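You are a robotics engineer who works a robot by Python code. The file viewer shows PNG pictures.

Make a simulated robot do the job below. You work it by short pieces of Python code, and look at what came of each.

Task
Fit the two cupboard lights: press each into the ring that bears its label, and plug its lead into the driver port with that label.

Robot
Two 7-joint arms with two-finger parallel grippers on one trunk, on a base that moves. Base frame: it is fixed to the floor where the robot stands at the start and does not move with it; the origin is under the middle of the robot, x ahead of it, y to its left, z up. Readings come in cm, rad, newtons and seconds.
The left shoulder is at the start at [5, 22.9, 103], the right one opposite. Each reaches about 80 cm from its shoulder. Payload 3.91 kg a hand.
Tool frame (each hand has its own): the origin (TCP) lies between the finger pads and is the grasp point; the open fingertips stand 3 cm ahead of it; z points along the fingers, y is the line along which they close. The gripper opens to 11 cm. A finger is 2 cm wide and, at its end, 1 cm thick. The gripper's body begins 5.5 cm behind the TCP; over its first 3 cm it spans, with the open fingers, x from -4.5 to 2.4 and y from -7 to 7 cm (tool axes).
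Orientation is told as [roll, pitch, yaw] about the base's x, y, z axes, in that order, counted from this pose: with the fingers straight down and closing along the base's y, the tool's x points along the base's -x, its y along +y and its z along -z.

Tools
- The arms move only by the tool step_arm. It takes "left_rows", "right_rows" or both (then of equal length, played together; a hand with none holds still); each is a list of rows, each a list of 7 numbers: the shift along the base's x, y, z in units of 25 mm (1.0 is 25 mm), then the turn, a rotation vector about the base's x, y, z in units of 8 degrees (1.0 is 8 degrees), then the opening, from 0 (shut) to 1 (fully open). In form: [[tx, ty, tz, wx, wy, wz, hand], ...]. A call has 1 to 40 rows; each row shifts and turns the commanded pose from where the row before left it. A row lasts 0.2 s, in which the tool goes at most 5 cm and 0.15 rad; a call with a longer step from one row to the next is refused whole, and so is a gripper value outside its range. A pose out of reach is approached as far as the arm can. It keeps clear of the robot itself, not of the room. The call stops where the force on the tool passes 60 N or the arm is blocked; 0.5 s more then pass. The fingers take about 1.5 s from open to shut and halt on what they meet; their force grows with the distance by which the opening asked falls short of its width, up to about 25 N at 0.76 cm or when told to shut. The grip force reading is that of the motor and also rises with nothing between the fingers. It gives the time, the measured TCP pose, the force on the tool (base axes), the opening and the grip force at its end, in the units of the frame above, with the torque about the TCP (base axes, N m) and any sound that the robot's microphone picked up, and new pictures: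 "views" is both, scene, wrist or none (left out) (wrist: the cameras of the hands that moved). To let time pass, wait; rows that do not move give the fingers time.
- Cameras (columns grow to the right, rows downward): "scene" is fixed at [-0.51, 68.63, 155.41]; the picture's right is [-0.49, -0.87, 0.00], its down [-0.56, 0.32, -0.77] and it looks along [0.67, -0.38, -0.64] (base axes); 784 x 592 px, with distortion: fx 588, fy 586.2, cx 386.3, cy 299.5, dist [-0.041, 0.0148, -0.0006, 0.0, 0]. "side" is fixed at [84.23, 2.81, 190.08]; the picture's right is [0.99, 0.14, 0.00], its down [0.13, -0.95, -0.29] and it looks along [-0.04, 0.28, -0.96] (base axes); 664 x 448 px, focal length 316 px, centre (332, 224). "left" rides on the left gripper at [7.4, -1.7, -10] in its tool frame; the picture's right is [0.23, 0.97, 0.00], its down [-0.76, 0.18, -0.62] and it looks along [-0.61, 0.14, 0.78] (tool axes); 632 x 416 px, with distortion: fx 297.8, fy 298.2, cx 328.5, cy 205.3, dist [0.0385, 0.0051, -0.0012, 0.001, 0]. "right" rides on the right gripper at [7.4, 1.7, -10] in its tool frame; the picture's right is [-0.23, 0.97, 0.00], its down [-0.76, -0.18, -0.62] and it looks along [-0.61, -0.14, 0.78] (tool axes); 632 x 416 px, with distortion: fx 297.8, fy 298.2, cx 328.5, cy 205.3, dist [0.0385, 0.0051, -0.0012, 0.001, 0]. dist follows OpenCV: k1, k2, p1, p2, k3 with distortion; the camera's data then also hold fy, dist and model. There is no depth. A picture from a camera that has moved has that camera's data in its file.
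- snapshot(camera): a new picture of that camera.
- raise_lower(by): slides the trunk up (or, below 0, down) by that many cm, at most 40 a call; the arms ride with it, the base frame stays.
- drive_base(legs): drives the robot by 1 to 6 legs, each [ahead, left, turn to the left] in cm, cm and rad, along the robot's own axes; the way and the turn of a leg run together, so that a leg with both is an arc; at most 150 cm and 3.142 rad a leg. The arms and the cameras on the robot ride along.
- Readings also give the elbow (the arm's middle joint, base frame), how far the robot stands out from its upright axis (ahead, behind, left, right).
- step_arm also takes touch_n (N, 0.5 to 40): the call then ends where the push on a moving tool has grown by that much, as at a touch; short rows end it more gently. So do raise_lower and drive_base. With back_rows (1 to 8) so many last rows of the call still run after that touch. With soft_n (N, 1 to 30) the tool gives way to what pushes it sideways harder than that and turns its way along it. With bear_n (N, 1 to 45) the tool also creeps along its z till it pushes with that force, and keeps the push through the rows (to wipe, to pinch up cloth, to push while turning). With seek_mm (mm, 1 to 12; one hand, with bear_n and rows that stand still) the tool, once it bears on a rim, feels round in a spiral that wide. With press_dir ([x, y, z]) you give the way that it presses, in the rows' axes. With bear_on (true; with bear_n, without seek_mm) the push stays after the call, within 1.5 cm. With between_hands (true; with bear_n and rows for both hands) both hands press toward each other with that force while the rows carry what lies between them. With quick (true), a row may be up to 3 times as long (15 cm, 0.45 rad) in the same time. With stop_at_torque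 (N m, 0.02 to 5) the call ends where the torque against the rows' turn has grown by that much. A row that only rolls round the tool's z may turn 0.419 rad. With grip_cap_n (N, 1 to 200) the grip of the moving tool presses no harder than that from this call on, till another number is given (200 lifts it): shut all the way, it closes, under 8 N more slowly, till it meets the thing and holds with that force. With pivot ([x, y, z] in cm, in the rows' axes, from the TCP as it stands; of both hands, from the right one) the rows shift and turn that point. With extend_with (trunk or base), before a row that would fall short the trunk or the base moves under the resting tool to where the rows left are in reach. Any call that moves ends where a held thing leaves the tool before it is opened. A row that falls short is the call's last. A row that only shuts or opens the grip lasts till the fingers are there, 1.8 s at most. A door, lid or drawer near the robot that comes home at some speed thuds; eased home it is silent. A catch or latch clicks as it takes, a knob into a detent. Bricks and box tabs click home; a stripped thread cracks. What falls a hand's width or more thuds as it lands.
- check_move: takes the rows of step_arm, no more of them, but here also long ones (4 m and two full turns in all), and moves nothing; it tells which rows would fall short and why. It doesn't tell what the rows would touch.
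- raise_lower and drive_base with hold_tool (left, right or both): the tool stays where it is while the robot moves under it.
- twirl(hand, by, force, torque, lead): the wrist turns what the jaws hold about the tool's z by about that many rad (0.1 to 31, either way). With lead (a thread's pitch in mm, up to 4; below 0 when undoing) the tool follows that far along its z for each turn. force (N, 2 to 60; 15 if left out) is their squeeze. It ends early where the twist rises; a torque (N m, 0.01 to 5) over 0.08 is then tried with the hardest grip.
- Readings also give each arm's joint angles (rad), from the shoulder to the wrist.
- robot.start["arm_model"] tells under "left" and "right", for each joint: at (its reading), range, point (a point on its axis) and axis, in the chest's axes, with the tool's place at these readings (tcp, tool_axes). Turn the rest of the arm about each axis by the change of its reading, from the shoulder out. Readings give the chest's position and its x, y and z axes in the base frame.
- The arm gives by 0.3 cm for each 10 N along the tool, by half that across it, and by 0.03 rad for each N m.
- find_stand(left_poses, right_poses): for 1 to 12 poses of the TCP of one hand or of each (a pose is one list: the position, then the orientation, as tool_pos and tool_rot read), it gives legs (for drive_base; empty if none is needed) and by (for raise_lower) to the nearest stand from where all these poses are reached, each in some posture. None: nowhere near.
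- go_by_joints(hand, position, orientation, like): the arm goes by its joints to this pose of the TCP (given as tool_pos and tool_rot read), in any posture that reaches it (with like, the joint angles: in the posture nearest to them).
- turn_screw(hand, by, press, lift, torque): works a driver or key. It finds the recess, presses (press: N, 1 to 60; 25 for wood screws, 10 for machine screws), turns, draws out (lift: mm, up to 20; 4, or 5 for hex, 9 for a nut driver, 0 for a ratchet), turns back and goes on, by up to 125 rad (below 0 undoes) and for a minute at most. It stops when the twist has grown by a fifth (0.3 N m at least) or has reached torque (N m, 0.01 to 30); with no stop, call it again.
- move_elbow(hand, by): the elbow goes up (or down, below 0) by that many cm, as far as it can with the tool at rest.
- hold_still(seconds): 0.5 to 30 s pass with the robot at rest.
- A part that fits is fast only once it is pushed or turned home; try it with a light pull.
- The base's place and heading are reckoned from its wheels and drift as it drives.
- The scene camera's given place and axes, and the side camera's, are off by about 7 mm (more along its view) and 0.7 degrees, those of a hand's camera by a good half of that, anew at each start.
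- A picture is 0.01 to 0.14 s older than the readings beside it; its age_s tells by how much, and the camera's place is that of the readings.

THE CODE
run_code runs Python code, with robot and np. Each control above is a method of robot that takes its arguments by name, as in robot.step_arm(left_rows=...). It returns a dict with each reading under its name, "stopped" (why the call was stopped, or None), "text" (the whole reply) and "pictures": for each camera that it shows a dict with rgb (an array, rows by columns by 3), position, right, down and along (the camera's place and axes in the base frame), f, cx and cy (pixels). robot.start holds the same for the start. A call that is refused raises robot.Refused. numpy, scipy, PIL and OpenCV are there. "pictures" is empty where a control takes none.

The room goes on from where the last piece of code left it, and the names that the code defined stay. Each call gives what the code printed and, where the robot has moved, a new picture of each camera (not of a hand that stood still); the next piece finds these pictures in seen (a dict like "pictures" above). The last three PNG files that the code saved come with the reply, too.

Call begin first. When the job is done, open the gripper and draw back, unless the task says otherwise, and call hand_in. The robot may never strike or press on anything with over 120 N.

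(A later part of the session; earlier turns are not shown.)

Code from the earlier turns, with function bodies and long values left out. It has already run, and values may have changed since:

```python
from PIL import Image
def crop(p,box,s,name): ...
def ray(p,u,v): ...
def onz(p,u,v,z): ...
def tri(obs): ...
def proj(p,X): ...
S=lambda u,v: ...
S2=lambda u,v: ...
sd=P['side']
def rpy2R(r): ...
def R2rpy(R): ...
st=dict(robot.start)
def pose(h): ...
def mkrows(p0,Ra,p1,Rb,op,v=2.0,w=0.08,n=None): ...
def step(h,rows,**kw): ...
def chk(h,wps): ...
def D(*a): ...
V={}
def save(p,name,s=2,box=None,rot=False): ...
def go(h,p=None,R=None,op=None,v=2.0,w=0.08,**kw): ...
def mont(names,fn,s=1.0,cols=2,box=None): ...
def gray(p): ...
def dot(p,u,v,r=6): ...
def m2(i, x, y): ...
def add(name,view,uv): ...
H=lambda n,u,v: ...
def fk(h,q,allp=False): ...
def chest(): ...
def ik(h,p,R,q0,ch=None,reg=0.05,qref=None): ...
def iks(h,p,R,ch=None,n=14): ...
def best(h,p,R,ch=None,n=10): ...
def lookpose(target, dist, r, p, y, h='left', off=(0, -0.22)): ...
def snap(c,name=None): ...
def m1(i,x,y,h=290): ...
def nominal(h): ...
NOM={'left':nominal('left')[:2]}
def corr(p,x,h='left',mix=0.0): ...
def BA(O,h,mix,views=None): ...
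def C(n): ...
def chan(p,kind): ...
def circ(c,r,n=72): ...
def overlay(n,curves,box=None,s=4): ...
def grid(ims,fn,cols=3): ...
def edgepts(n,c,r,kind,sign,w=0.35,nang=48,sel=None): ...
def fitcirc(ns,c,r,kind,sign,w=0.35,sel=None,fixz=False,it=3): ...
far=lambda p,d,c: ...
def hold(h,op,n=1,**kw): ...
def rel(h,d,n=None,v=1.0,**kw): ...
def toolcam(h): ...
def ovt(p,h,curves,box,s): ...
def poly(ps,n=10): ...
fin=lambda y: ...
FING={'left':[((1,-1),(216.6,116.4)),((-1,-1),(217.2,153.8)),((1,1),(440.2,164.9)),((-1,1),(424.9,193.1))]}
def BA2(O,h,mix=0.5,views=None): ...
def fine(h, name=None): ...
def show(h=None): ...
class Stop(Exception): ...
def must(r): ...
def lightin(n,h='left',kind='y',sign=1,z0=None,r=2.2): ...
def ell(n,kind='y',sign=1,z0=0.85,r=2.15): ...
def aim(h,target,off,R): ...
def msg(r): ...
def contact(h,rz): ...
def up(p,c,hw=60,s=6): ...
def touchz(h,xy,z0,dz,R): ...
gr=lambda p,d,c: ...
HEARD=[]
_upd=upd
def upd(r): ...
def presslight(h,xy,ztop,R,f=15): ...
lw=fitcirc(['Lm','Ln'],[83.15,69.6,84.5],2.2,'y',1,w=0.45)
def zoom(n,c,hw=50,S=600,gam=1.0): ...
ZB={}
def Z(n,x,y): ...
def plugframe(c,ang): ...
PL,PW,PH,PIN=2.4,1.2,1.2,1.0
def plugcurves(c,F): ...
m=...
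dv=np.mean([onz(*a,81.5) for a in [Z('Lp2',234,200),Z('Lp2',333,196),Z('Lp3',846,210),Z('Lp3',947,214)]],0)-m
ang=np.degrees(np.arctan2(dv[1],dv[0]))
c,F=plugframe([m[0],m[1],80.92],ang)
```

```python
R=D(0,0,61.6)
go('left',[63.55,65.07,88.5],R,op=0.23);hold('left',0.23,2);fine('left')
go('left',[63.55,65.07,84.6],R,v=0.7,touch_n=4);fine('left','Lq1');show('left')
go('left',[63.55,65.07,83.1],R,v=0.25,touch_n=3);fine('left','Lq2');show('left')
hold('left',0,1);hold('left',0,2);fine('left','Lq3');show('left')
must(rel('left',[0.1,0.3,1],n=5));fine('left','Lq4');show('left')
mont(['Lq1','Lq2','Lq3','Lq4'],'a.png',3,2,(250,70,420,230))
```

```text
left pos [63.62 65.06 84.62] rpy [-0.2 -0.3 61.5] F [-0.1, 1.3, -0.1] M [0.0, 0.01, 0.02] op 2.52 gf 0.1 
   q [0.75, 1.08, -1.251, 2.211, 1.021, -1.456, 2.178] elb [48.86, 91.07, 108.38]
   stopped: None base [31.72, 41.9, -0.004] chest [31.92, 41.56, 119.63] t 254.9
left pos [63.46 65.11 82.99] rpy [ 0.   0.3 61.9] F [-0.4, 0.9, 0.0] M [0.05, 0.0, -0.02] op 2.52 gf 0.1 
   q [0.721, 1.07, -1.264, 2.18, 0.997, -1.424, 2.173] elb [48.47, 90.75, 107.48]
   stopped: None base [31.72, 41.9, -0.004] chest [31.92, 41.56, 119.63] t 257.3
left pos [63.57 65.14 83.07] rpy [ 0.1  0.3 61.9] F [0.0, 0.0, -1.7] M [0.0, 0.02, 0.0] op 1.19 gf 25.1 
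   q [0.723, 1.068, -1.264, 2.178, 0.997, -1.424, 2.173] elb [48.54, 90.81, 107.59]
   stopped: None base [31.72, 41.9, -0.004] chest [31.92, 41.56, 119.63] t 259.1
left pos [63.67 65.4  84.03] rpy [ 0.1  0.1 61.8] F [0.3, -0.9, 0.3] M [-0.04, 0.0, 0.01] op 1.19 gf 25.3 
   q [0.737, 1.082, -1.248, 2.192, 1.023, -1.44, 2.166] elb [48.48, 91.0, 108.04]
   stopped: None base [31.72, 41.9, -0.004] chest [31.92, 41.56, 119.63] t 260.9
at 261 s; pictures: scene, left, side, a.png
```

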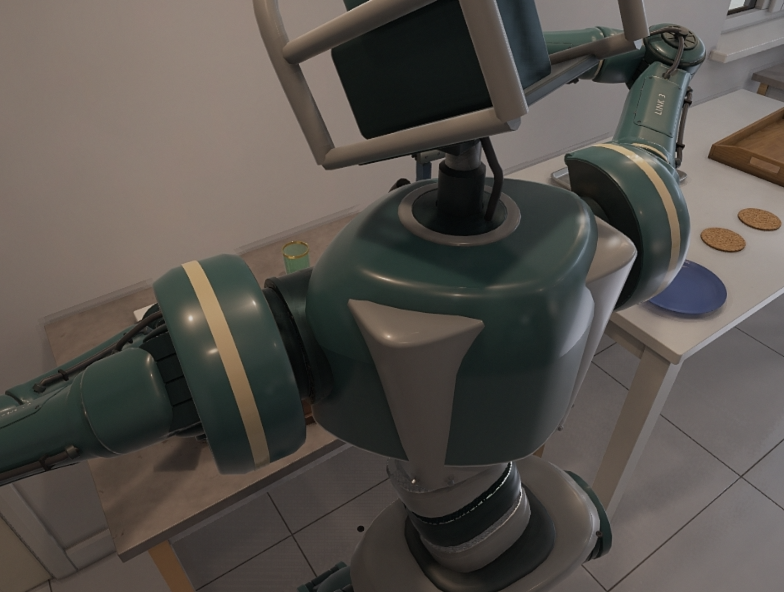

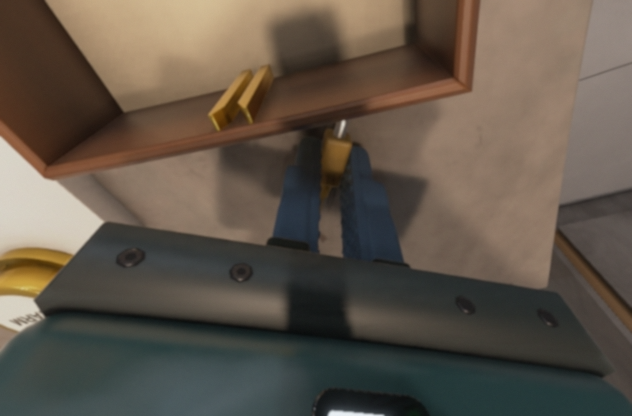

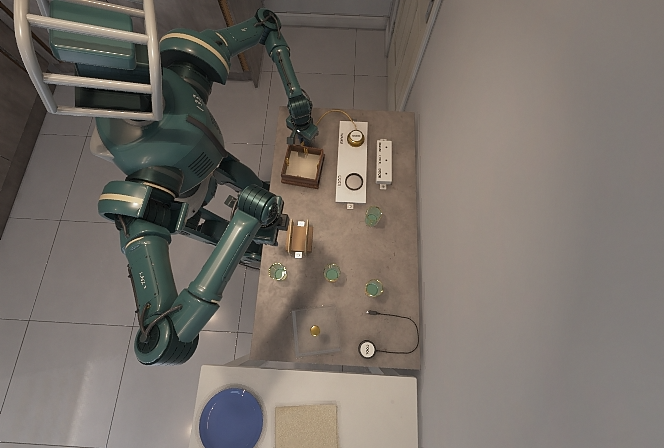

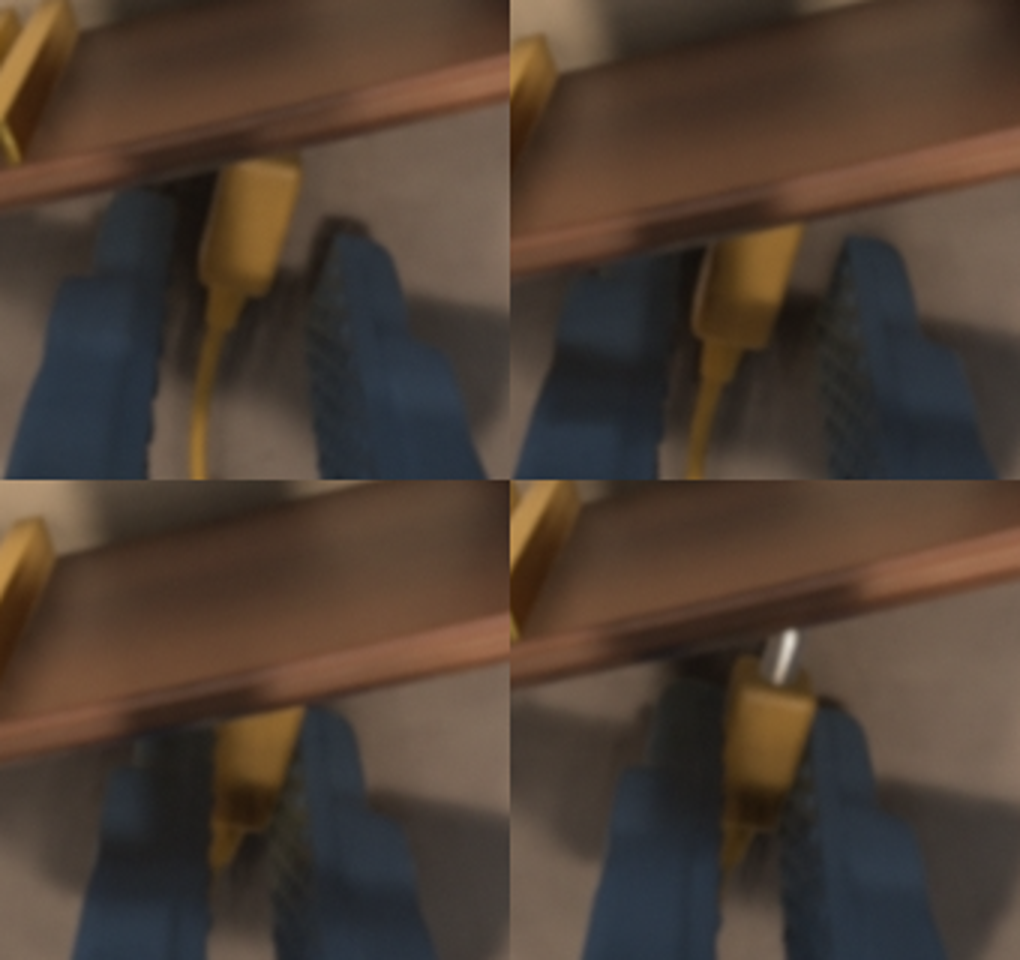

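```python
pts=[(746,292),(738,350),(728,405),(700,443),(660,467),(615,474),(570,462),(535,430),(515,390),(507,320),(499,252)]
Q=np.array([onz(C('L1'),u/2-.25,v/2-.25,80.6) for u,v in pts]);print('lead length',np.linalg.norm(np.diff(Q,axis=0),axis=1).sum())
must(go('left',[62,69,85],D(0,0,50),v=0.8))
must(go('left',[58,72,84.5],D(0,0,25),v=0.8));fine('left','Lq5');show('left')
go('left',[58,72,83.1],D(0,0,25),v=0.25,touch_n=3);show('left')
hold('left',0.25,1);hold('left',0.25,2);rel('left',[0,0,4],v=0.8);fine('left','Lq6')
go('left',[64,74,98],D(0,0,0),op=0.8);fine('left','Lq7')
mont(['Lq5','Lq6','Lq7'],'a.png',1.3,2,(0,0,632,300))
```

```text
lead length 32.598366635653505
left pos [57.94 71.94 84.4 ] rpy [ 0.3 -0.3 24.8] F [0.5, 0.5, -0.2] M [0.03, -0.01, -0.04] op 1.19 gf 25.5 
   q [0.682, 1.407, -1.332, 2.337, 1.002, -1.227, 1.454] elb [41.96, 94.77, 114.77]
   stopped: None base [31.72, 41.9, -0.004] chest [31.79, 41.64, 119.74] t 264.8
left pos [58.02 72.03 83.13] rpy [-0.1  0.2 24.8] F [0.5, 0.2, -0.6] M [0.02, -0.01, 0.01] op 1.19 gf 24.4 
   q [0.661, 1.389, -1.342, 2.3, 0.984, -1.197, 1.445] elb [42.01, 94.64, 113.84]
   stopped: None base [31.72, 41.9, -0.004] chest [31.79, 41.64, 119.74] t 266.5
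at 272 s; pictures: scene, left, side, a.png
```

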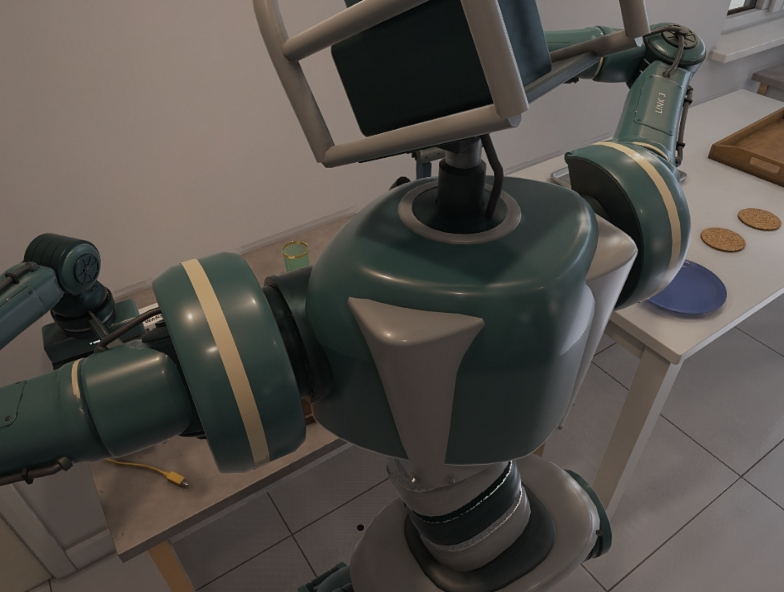

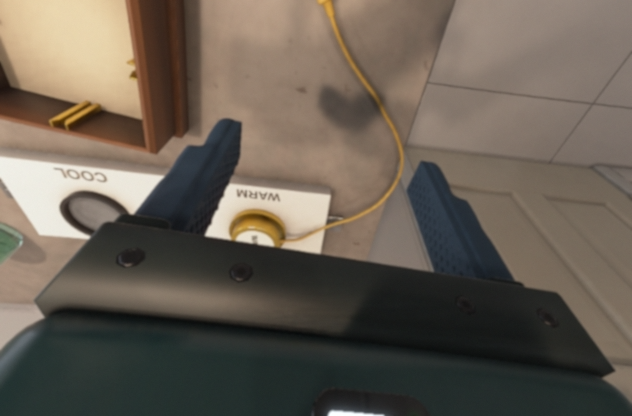

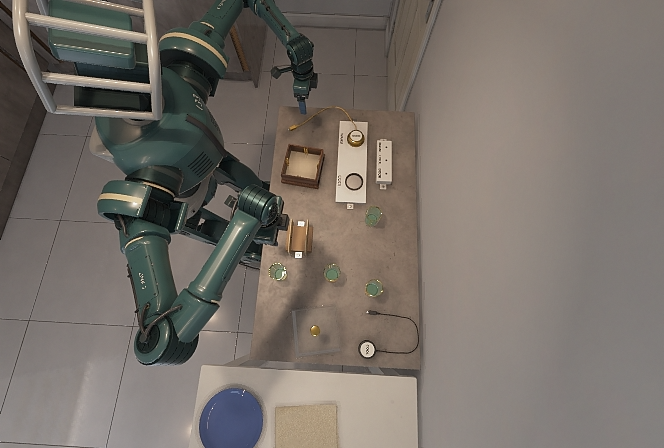

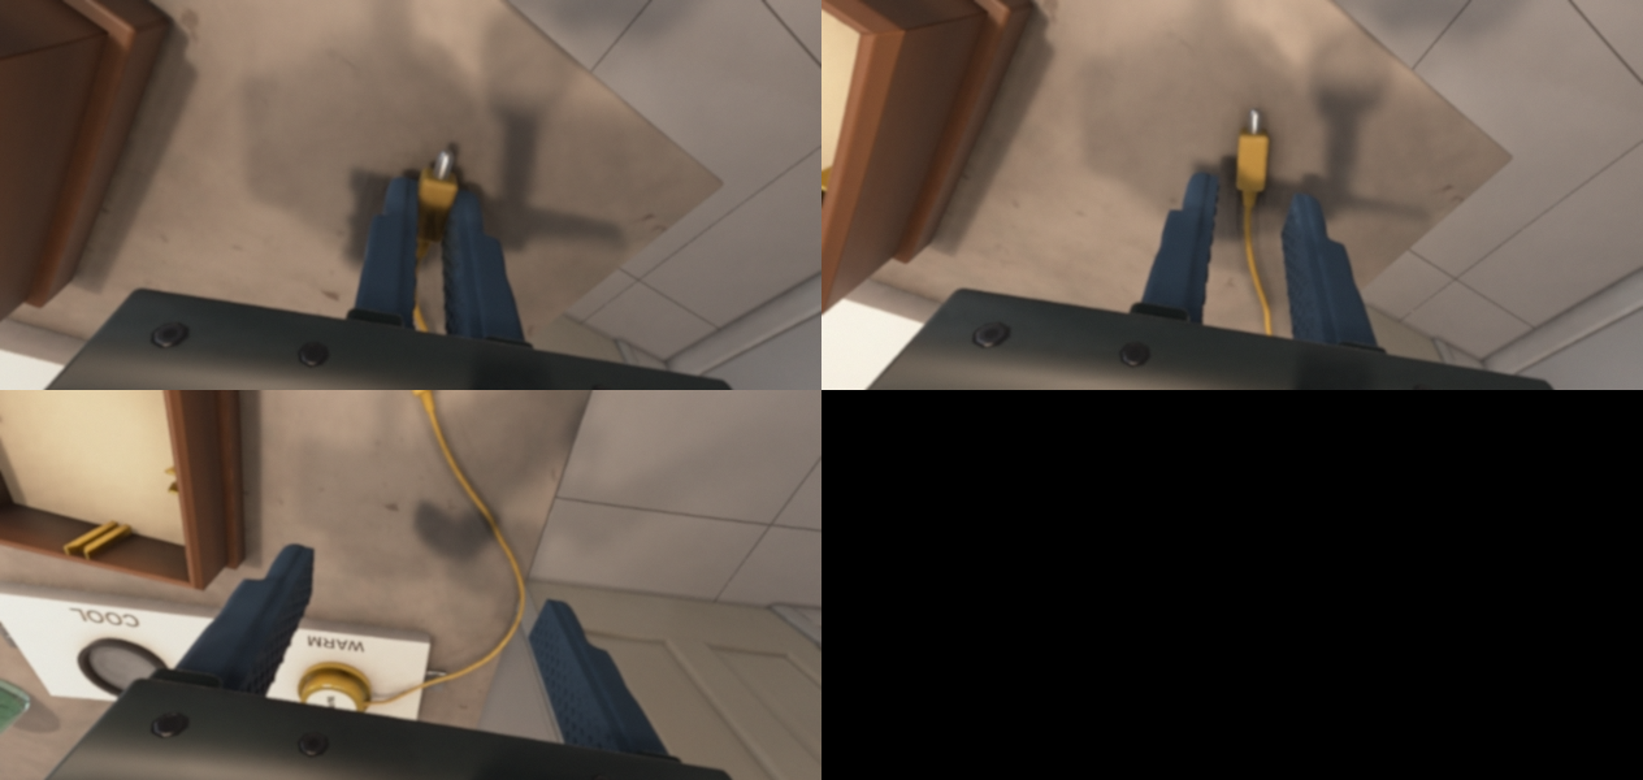

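```python
def toolplug(cx,cz,tilt):
    # plug in tool frame; tilt = angle of pin from tool x toward tool z (deg)
    d=np.array([np.cos(np.radians(tilt)),0,np.sin(np.radians(tilt))]);y=np.array([0,-1.,0]);return np.array([cx,0,cz]),np.c_[d,y,np.cross(d,y)]
box=(300,110,375,195)
cur=plugcurves(*toolplug(0.3,2.13,0))
grid([ovt(V[n],'left',cur,box,7) for n in['Lq2','Lq3','Lq4','Lq5']],'a.png',4)
grid([ovt(V[n],'left',[],box,7) for n in['Lq2','Lq3','Lq4','Lq5']],'b.png',4)
```

```text
at 272 s; pictures: none, as the robot has not moved
```

View /workdir/runs/start0/a.png

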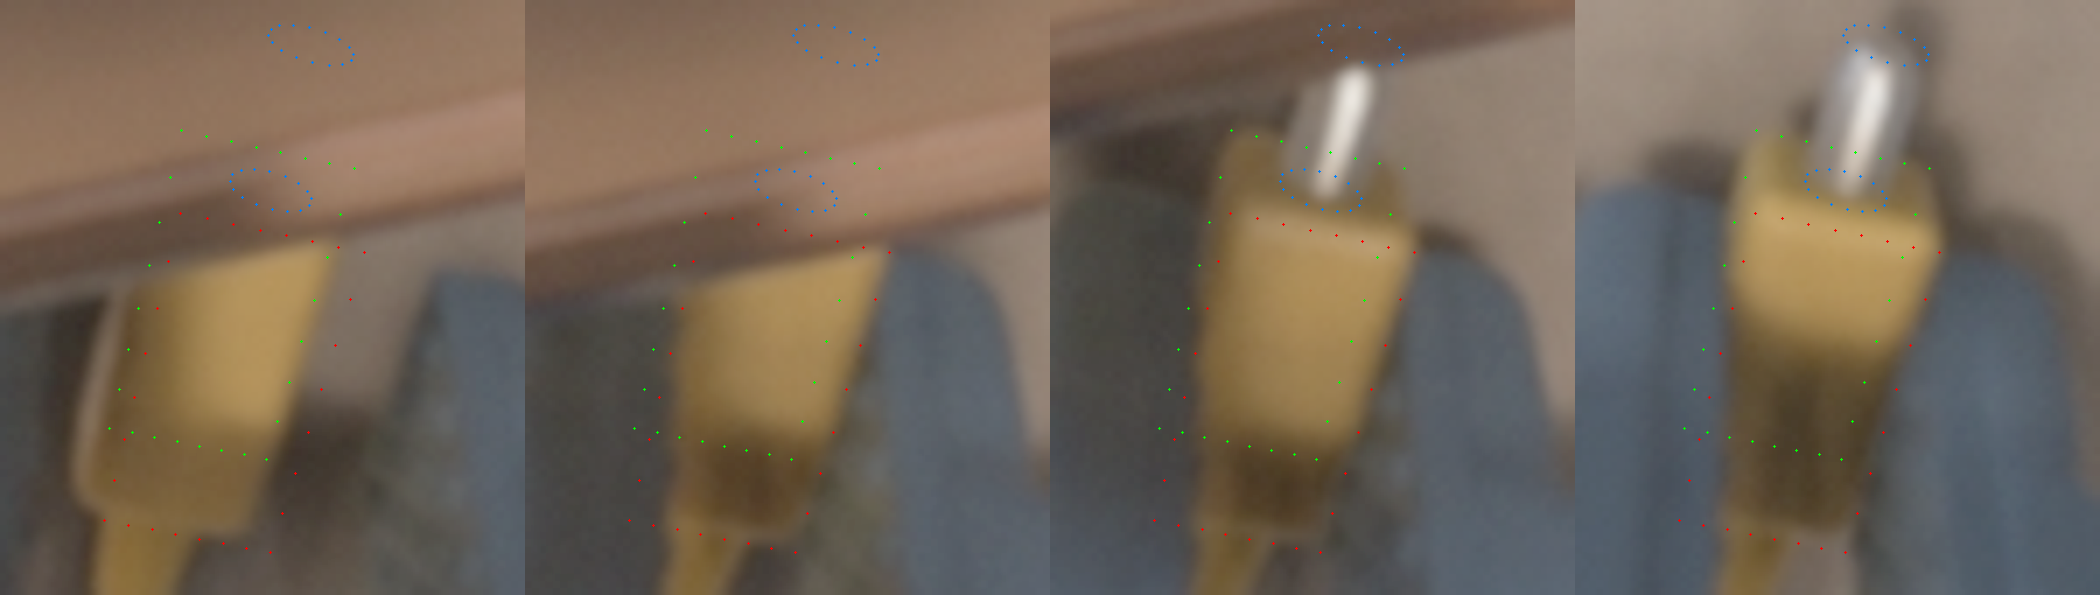

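```python
go('left',[62,70,112],D(0,0,0))
go('right',[64,22,114],D(0,0,0),op=1.0);p=fine('right','R1')
save(p,'a.png',3,(0,0,400,300))
print(tri([(V['R0'],14,253),(sd,315,330)]))
r=upd(robot.drive_base(legs=[[0,-24,0],[4.5,0,0]]));msg(r);show();print(st['stands out'])
p=fine('right','R2');save(p,'b.png',2.5,(0,0,632,300))
```

```text
(array([79.63, -1.11, 91.36]), [0.06, 0.06])
[]
left pos [ 66.57  46.31 111.99] rpy [ 0.2 -0.3  0.1] F [0.0, 0.0, -0.9] M [-0.02, 0.02, -0.01] op 8.83 gf 0.1 
   q [1.337, 1.267, -0.866, 2.323, 1.855, -1.967, 1.091] elb [52.37, 69.54, 119.03]
right pos [ 68.79  -1.87 114.01] rpy [0.1 0.2 0.1] F [-0.5, 0.4, 0.0] M [0.0, 0.02, -0.01] op 10.98 gf 0.0 
   q [2.077, 0.974, -1.644, 2.232, -1.129, 1.669, -1.873] elb [58.18, -29.75, 129.2]
   stopped: None base [36.39, 17.33, 0.004] chest [36.55, 17.6, 120.18] t 278.6
[36.8, 29.5, 58.8, 53.4]
at 279 s; pictures: scene, right, left, side, a.png, b.png
```

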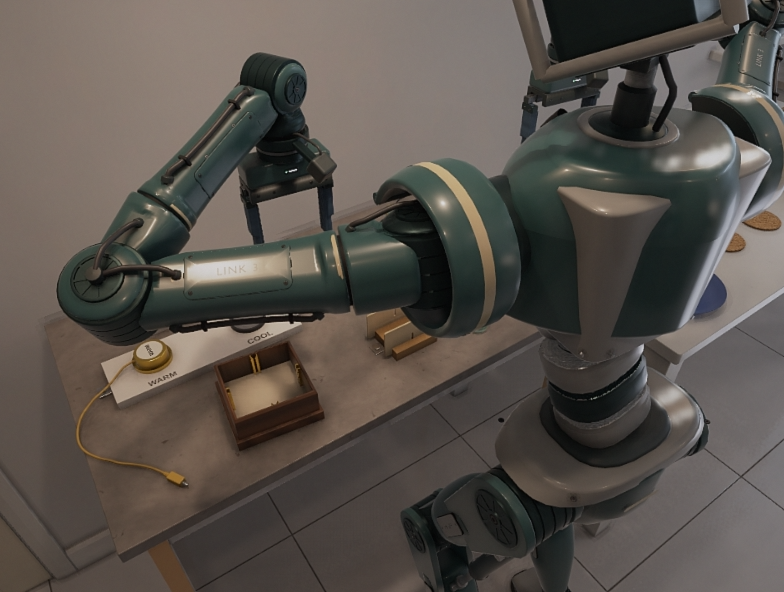

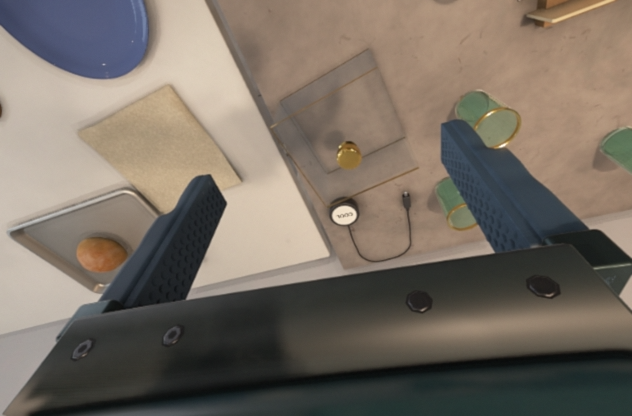

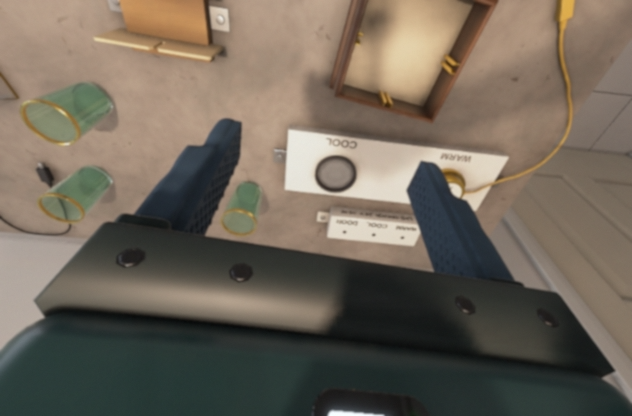

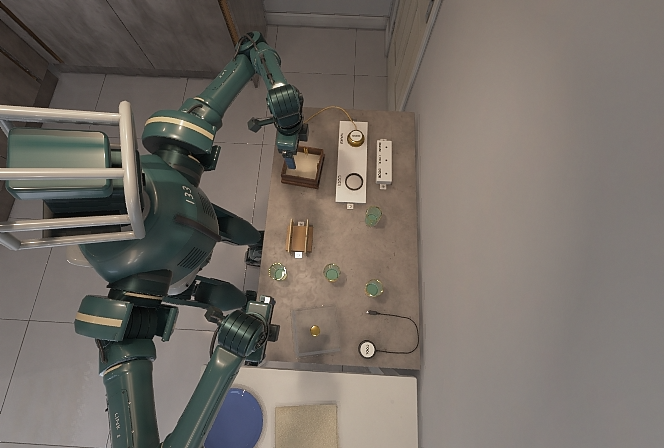

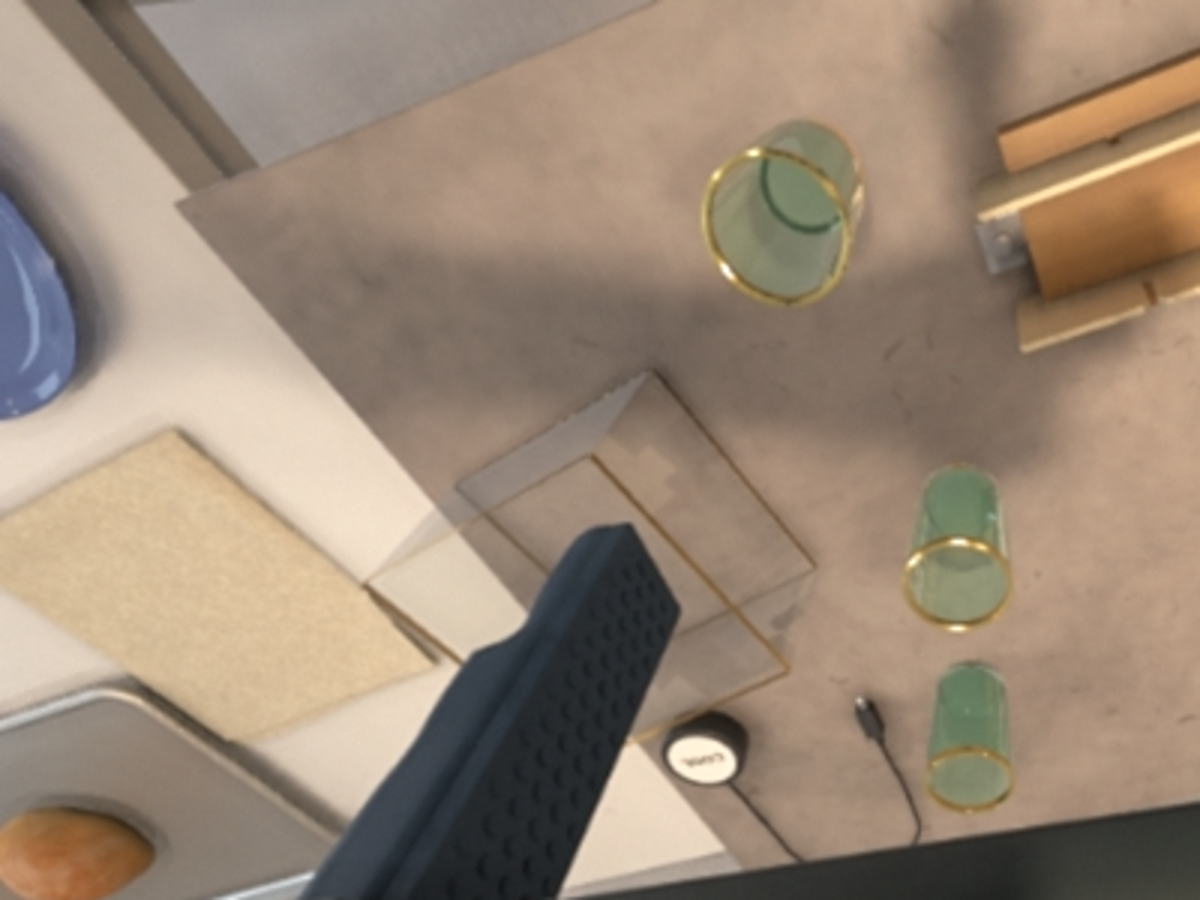

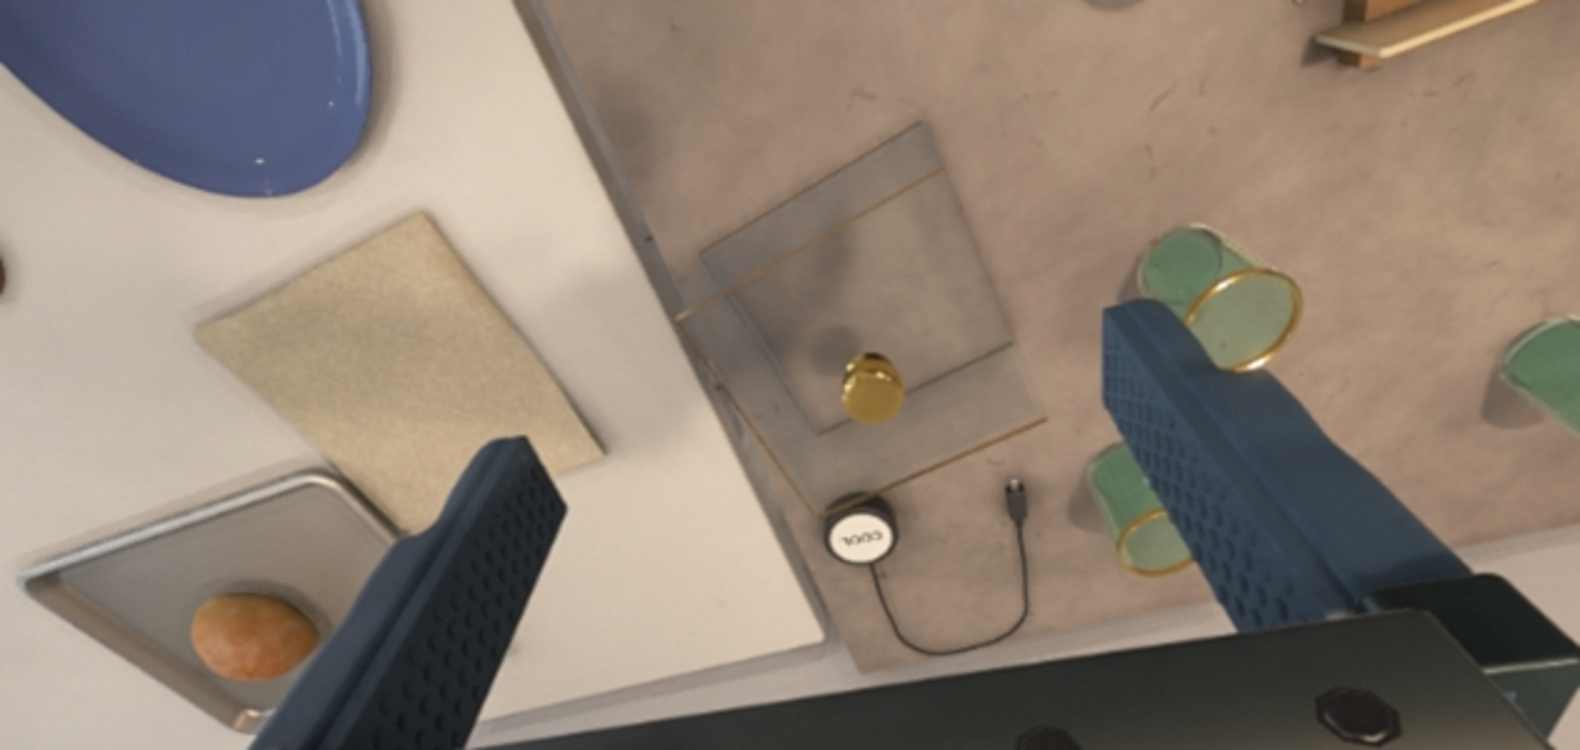

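```python
A=lambda u,v:(C('R1'),u/3-.33,v/3-.33);B=lambda u,v:(C('R2'),u/2.5-.3,v/2.5-.3)
for nm,o in{'topBL':[A(789,670),B(1044,419)],'topFL':[A(592,455),B(941,171)],'topFR':[A(366,584),B(679,319)],'light':[A(701,759),B(861,537)],'g1':[A(970,778),B(1157,541)],'g2':[A(958,584),B(1245,320)]}.items(): print(nm,*tri(o))
print('topBR',onz(*B(815,514),89.5),'light',onz(*B(861,537),82.6),'plug',onz(*B(1015,505),81),'tablecorner',onz(*B(860,671),80.3))
tg=[95,-4,82.6]
wps=[lookpose(tg,31,0,0,0,'right',off=(0,-.35)),lookpose(tg,29,0,-15,50,'right',off=(0,-.3)),lookpose(tg,29,0,-15,-50,'right',off=(0,-.3)),lookpose(tg,30,22,-5,0,'right',off=(0,-.35)),lookpose(tg,30,-22,-5,0,'right',off=(0,-.35)),lookpose(tg,27,0,0,-40,'right',off=(0,-.3))]
for p,R in wps: print(p,'cam',p+R@[7.4,1.7,-10],'tips',p+R@[0,6.5,3],p+R@[0,-6.5,3])
print(chk('right',wps))
```

```text
topBL [84.35  6.81 89.52] [0.03, 0.03]
topFL [70.89  3.01 89.35] [0.05, 0.05]
topFR [ 74.53 -10.21  89.77] [0.06, 0.06]
light [95.94 -5.13 82.72] [0.05, 0.05]
g1 [95.91 13.54 88.2 ] [0.09, 0.09]
g2 [81.21 16.59 89.17] [0.08, 0.08]
topBR [87.86 -6.62 89.5 ] light [95.98 -5.15 82.6 ] plug [96.86  6.15 81.  ] tablecorner [113.28  -8.55  80.3 ]
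[ 92.32  -3.44 101.83] cam [ 84.92  -1.74 111.83] tips [92.32  3.06 98.83] [92.32 -9.94 98.83]
[89.66 -9.29 98.07] cam [ 82.1  -15.65 105.81] tips [85.18 -4.52 95.17] [ 95.14 -12.87  95.17]
[90.72  2.18 98.07] cam [ 85.76  10.73 105.81] tips [96.2   5.76 95.17] [86.24 -2.59 95.17]
[ 91.16 -10.4   99.46] cam [ 82.92 -12.57 108.69] tips [91.19 -3.25 99.12] [ 91.61 -15.3   94.27]
[91.19  3.3  99.1 ] cam [ 83.06   8.62 107.06] tips [91.64  8.2  93.91] [91.22 -3.85 98.76]
[93.43 -1.99 97.62] cam [ 88.85   4.07 107.62] tips [97.61  2.99 94.62] [89.25 -6.97 94.62]
right hand would fall short: row 11, 12, 13 (row 11: joint 7 at its end (1 is at the shoulder); short by 1.2 cm and 0.175 rad; another posture of the arm reaches the last pose; with extend_with the robot looks for a place from which the rows are in reach)
at 279 s; pictures: scene, side
```

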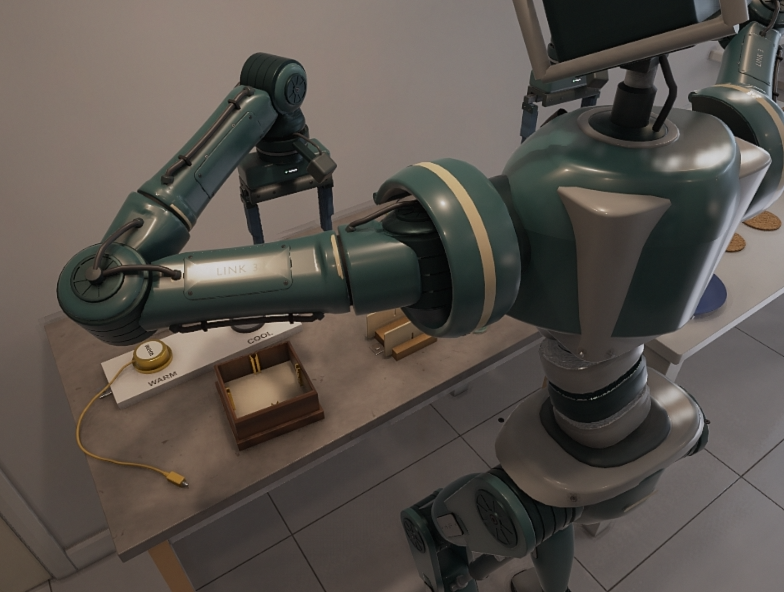

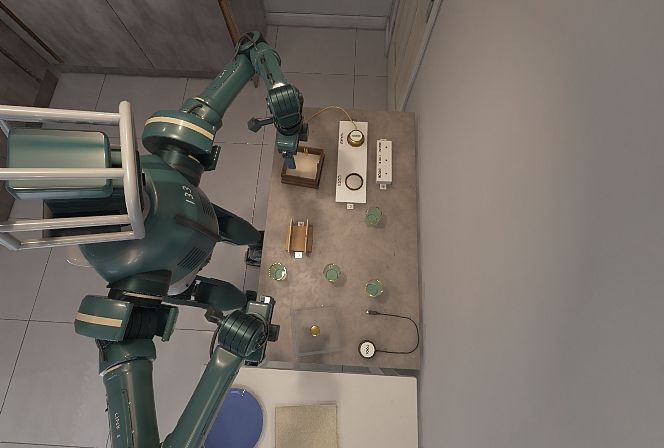

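```python
q=np.array(st['right_joint angles'])
for p,R in wps+[([96,-5.1,83.4],D(0,0,-30)),([96,-5.1,122],D(0,0,-30))]:
    q,e,m,el=ik('right',p,R,q);print(q,round(e,2),round(m,2),el)
for p,R in [wps[1],([96,-5.1,83.4],D(0,0,-30))]:
    for o in best('right',p,R,n=8): print('  ',o[0],round(o[2],2),o[3])
    print()
```

```text
[ 1.73  0.59 -1.82  1.31 -1.4   1.45 -2.45] 0.0 0.55 [ 68.09 -20.98 123.99]
[ 1.98  0.86 -2.27  1.78 -1.57  0.88 -2.99] 4.55 0.01 [ 61.79 -27.69 127.52]
[ 1.97  0.32 -2.31  1.49 -1.36  1.12 -1.24] 0.0 0.26 [ 69.62 -13.6  130.58]
[ 1.76  0.89 -1.97  1.37 -1.06  1.12 -2.83] 0.0 0.17 [ 62.25 -28.24 123.33]
[ 1.86  0.22 -2.17  1.32 -1.43  1.43 -2.13] 0.0 0.4 [ 71.19 -10.48 127.91]
[ 1.79  0.48 -2.09  1.23 -1.23  1.25 -1.79] 0.0 0.47 [ 69.46 -17.9  125.38]
[ 1.46  0.36 -2.09  0.85 -1.26  1.08 -2.18] 0.0 0.47 [ 70.86 -14.64 115.86]
[ 2.07  0.34 -1.96  0.74 -1.1   1.78 -2.25] 0.0 0.23 [ 68.11 -13.8  133.86]
   [ 1.38  0.94 -1.41  1.58  1.52 -1.32 -0.25] 0.69 [ 61.1  -29.17 116.65]
   [ 1.45  0.95 -1.51  1.58 -1.58  1.27  2.89] 0.11 [ 61.19 -29.24 117.84]
   [-1.    2.46  0.54  1.58 -0.91  0.75  2.69] 0.11 [ 63.29 -23.99 132.13]

   [ 1.28  0.41 -1.63  0.85 -1.66  1.26 -2.16] 0.74 [ 69.48 -15.87 111.63]
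   [ 1.16  0.4  -1.33  0.85  1.24 -1.38  0.95] 0.63 [ 68.57 -15.62 108.85]
   [ 0.91 -0.24  0.58  0.84  2.55  1.61 -2.86] 0.14 [ 66.58   1.06 102.91]
   [ 1.37 -0.4   1.87  0.85 -1.68 -1.17  0.08] 0.0 [ 70.14   5.08 113.86]
at 279 s; pictures: none, as the robot has not moved
```

```python
go('right',[76,-10,116],D(0,0,0))
q,e,m,el=ik('right',[76,-10,116],D(0,0,0),np.array([1.9,0.9,-1.6,1.9,1.8,-1.6,0.9]));print(q,e,m,el)
r=upd(robot.go_by_joints(hand='right',position=[76,-10,116],orientation=[0,0,0],like=list(map(float,q))));msg(r);show('right')
t=chk('right',wps);print(t)
if 'every row' in t:
    rn=[]
    for i,(p,R) in enumerate(wps):
        must(go('right',p,R));fine('right','RC%d'%i);rn.append('RC%d'%i)
    show('right');mont(rn,'a.png',1.2,2,(0,0,632,290))
```

```text
[ 1.99  1.07 -1.59  1.94  1.89 -1.82  0.91] 2.8464336346208356e-05 0.18472647364249495 [ 56.68 -31.58 126.91]
[]
right pos [ 75.85 -10.1  115.96] rpy [-0.1 -0.1  0.2] F [-0.9, -1.4, -0.1] M [-0.01, 0.03, 0.03] op 10.98 gf 0.1 
   q [1.957, 1.075, -1.546, 1.941, 1.88, -1.838, 0.908] elb [56.54, -31.59, 126.48]
   stopped: None base [36.41, 17.33, 0.004] chest [36.45, 17.63, 120.31] t 286.1
every row is in reach
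right pos [93.55 -1.86 97.63] rpy [ -0.2  -0.1 -40.1] F [-0.5, -0.2, 0.7] M [-0.01, 0.02, -0.01] op 10.98 gf 0.0 
   q [1.491, 0.538, -1.543, 1.223, 1.51, -1.538, 1.388] elb [69.3, -19.57, 117.77]
   stopped: None base [36.41, 17.33, 0.004] chest [36.39, 17.58, 120.05] t 307.4
at 307 s; pictures: scene, right, side, a.png
```

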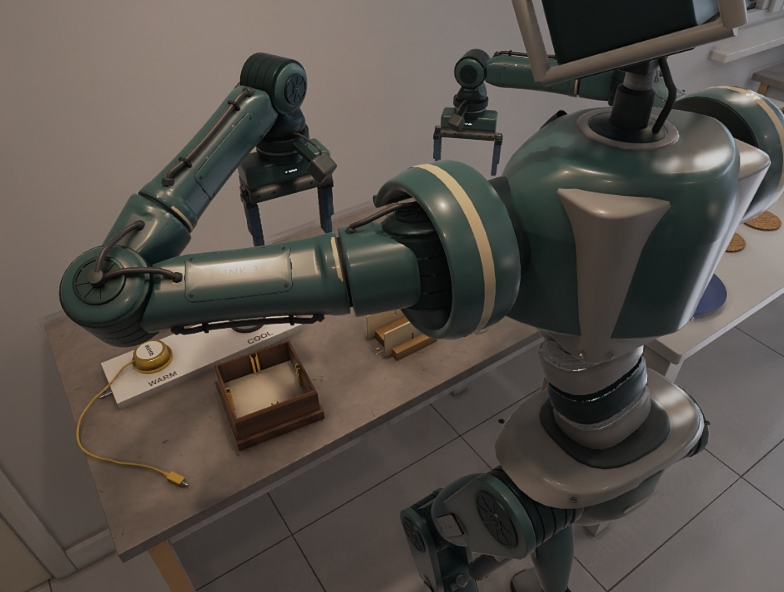

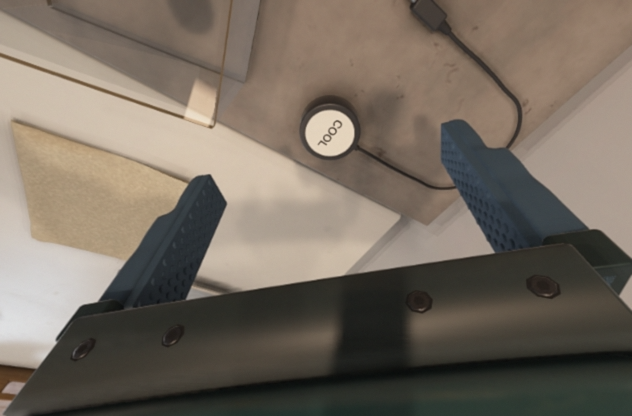

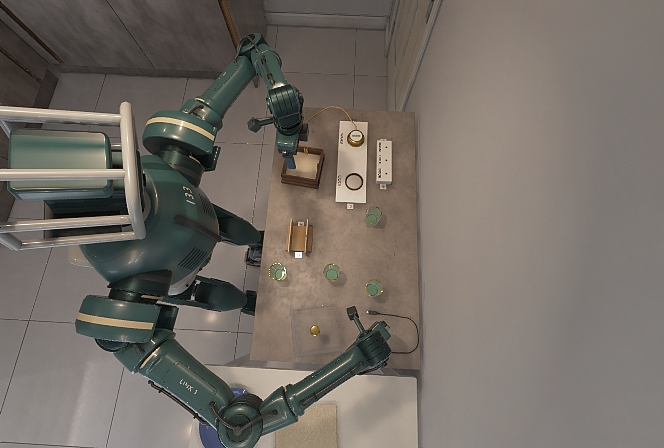

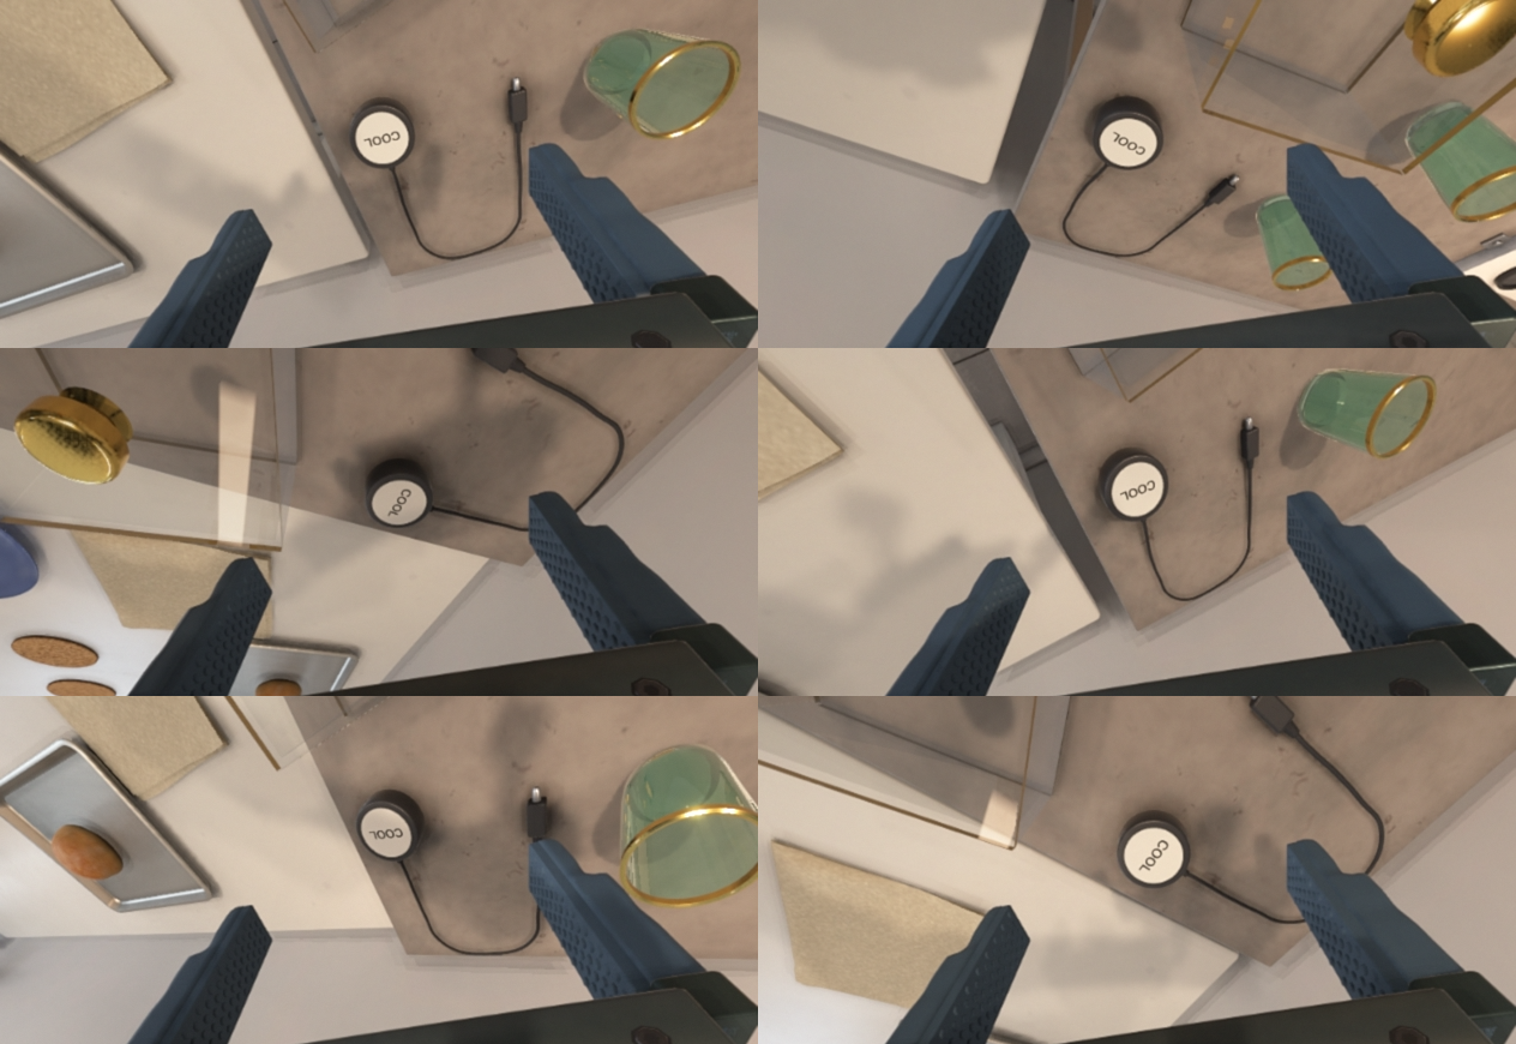

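```python
OR={}
def m3(i,x,y): return (x+.5)/1.2-.5-632*(i%2),(y+.5)/1.2-.5-290*(i//2)
cen={0:(382,138),1:(1127,143),2:(399,502),3:(1136,489),4:(386,832),5:(1153,855)}
for i,xy in cen.items():
    n='RC%d'%i;c=onz(C(n),*m3(i,*xy),82.65);x=fitcirc([n],c,2.2,'g',-1,0.3,fixz=True)
    OR.setdefault('pWlight',{})[n]=tuple(proj(C(n),x[:3])[0])
for k,d in{'tc':{0:(393,276),2:(526,566),3:(1139,630),4:(409,955),5:(1272,966)},'cv':{0:(317,52),1:(1202,110),2:(281,550),3:(1131,401),4:(278,769),5:(1015,848)},'cloth':{0:(172,81),3:(845,452),4:(229,745)}}.items():
    for i,xy in d.items(): OR.setdefault(k,{})['RC%d'%i]=m3(i,*xy)
grid([ovt(V['RC0'],'right',[fin(-5.5)],(165,155,245,235),7),ovt(V['RC0'],'right',[fin(5.5)],(420,100,500,180),7)],'a.png',2)
NOM['right']=nominal('right')[:2];print(NOM['right'])
x,XR=BA(OR,'right',0.5);print(XR)
```

```text
circle [96.26 -5.28 82.65  2.21] n 48 med 0.002
circle [96.29 -5.37 82.65  2.22] n 48 med 0.003
circle [96.05 -5.22 82.65  2.22] n 48 med 0.005
circle [96.18 -5.53 82.65  2.2 ] n 48 med 0.001
circle [96.23 -5.17 82.65  2.22] n 48 med 0.011
circle [96.16 -5.18 82.65  2.21] n 48 med 0.002
(array([[-0.23, -0.76, -0.61],
       [ 0.97, -0.18, -0.14],
       [-0.  , -0.62,  0.78]]), array([ 7.42,  1.79, -9.91]))
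mix 0.5 rms 0.355 dx [ 0.09 -0.02 -0.08] [ 0.06  0.19 -0.19] sd [0.08 0.09 0.2 ] [0.15 0.17 0.16]
{'pWlight': array([96.29, -5.18, 82.26]), 'tc': array([114.39,  -8.43,  79.72]), 'cv': array([88.01, -6.53, 89.65]), 'cloth': array([ 89.23, -23.75,  75.5 ])}
at 307 s; pictures: a.png
```

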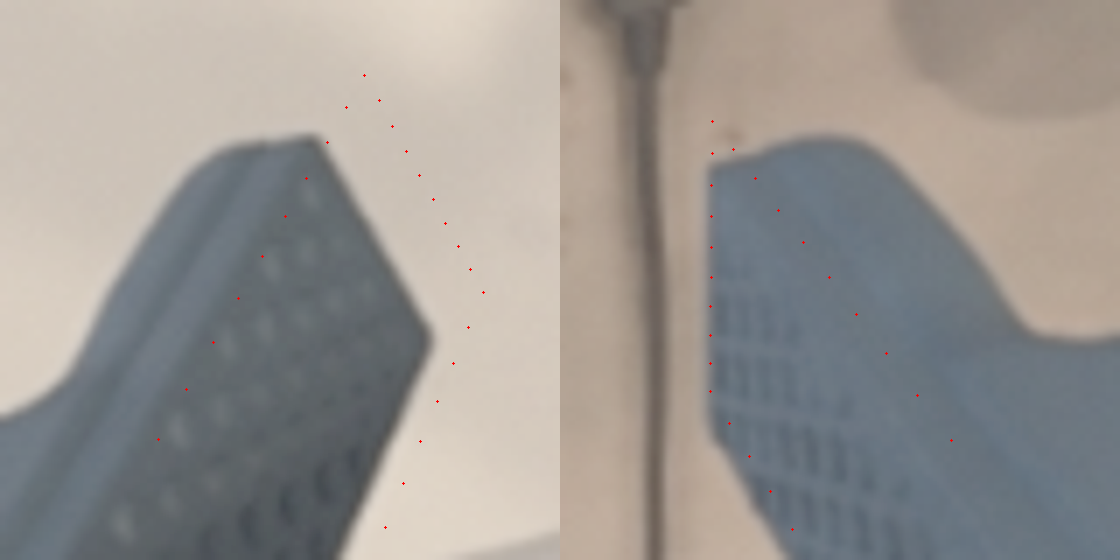

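```python
FING['right']=[((1,-1),(209.9,173.6)),((-1,-1),(226.5,203.1)),((1,1),(440.6,123.8)),((-1,1),(440.6,160.2))]
XR=BA2(OR,'right');print(XR)
lc=fitcirc(rn,XR['pWlight'],2.2,'g',-1,0.3)
R=D(0,0,-28)
must(go('right',[96.25,-5.2,94],R,op=0.7));fine('right','Rg1')
must(go('right',[96.25,-5.2,88],R,v=0.8,touch_n=4));fine('right','Rg2');show('right')
lc=fitcirc(rn+['Rg1','Rg2'],lc[:3],2.2,'g',-1,0.3)
lc2=fitcirc(['Rg2'],lc[:3],2.2,'g',-1,0.3,fixz=True)
```

```text
rms 0.361 dx [ 0.24 -0.02  0.2 ] [ 0.2  -0.17  0.11] finger [0.93 2.74] [ 0.   -0.03  0.16 -0.32  0.09  0.1   0.07  0.28] [ 7.26  1.99 -9.74]
{'pWlight': array([96.29, -5.16, 82.26]), 'tc': array([114.14,  -8.5 ,  79.76]), 'cv': array([88.09, -6.43, 89.61]), 'cloth': array([ 89.14, -23.54,  75.55])}
circle [96.29 -5.15 82.26  2.22] n 288 med 0.017
right pos [96.21 -5.23 87.82] rpy [  0.    0.1 -27.7] F [-0.3, 0.5, -0.3] M [0.04, -0.06, -0.01] op 7.71 gf 0.0 
   q [1.346, 0.457, -1.59, 0.932, 1.478, -1.356, 0.972] elb [69.48, -16.8, 113.6]
   stopped: None base [36.41, 17.33, 0.004] chest [36.48, 17.52, 119.83] t 312.4
circle [96.29 -5.17 82.27  2.22] n 384 med 0.031
circle [96.31 -5.19 82.27  2.21] n 48 med 0.001
at 312 s; pictures: scene, right, side
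```

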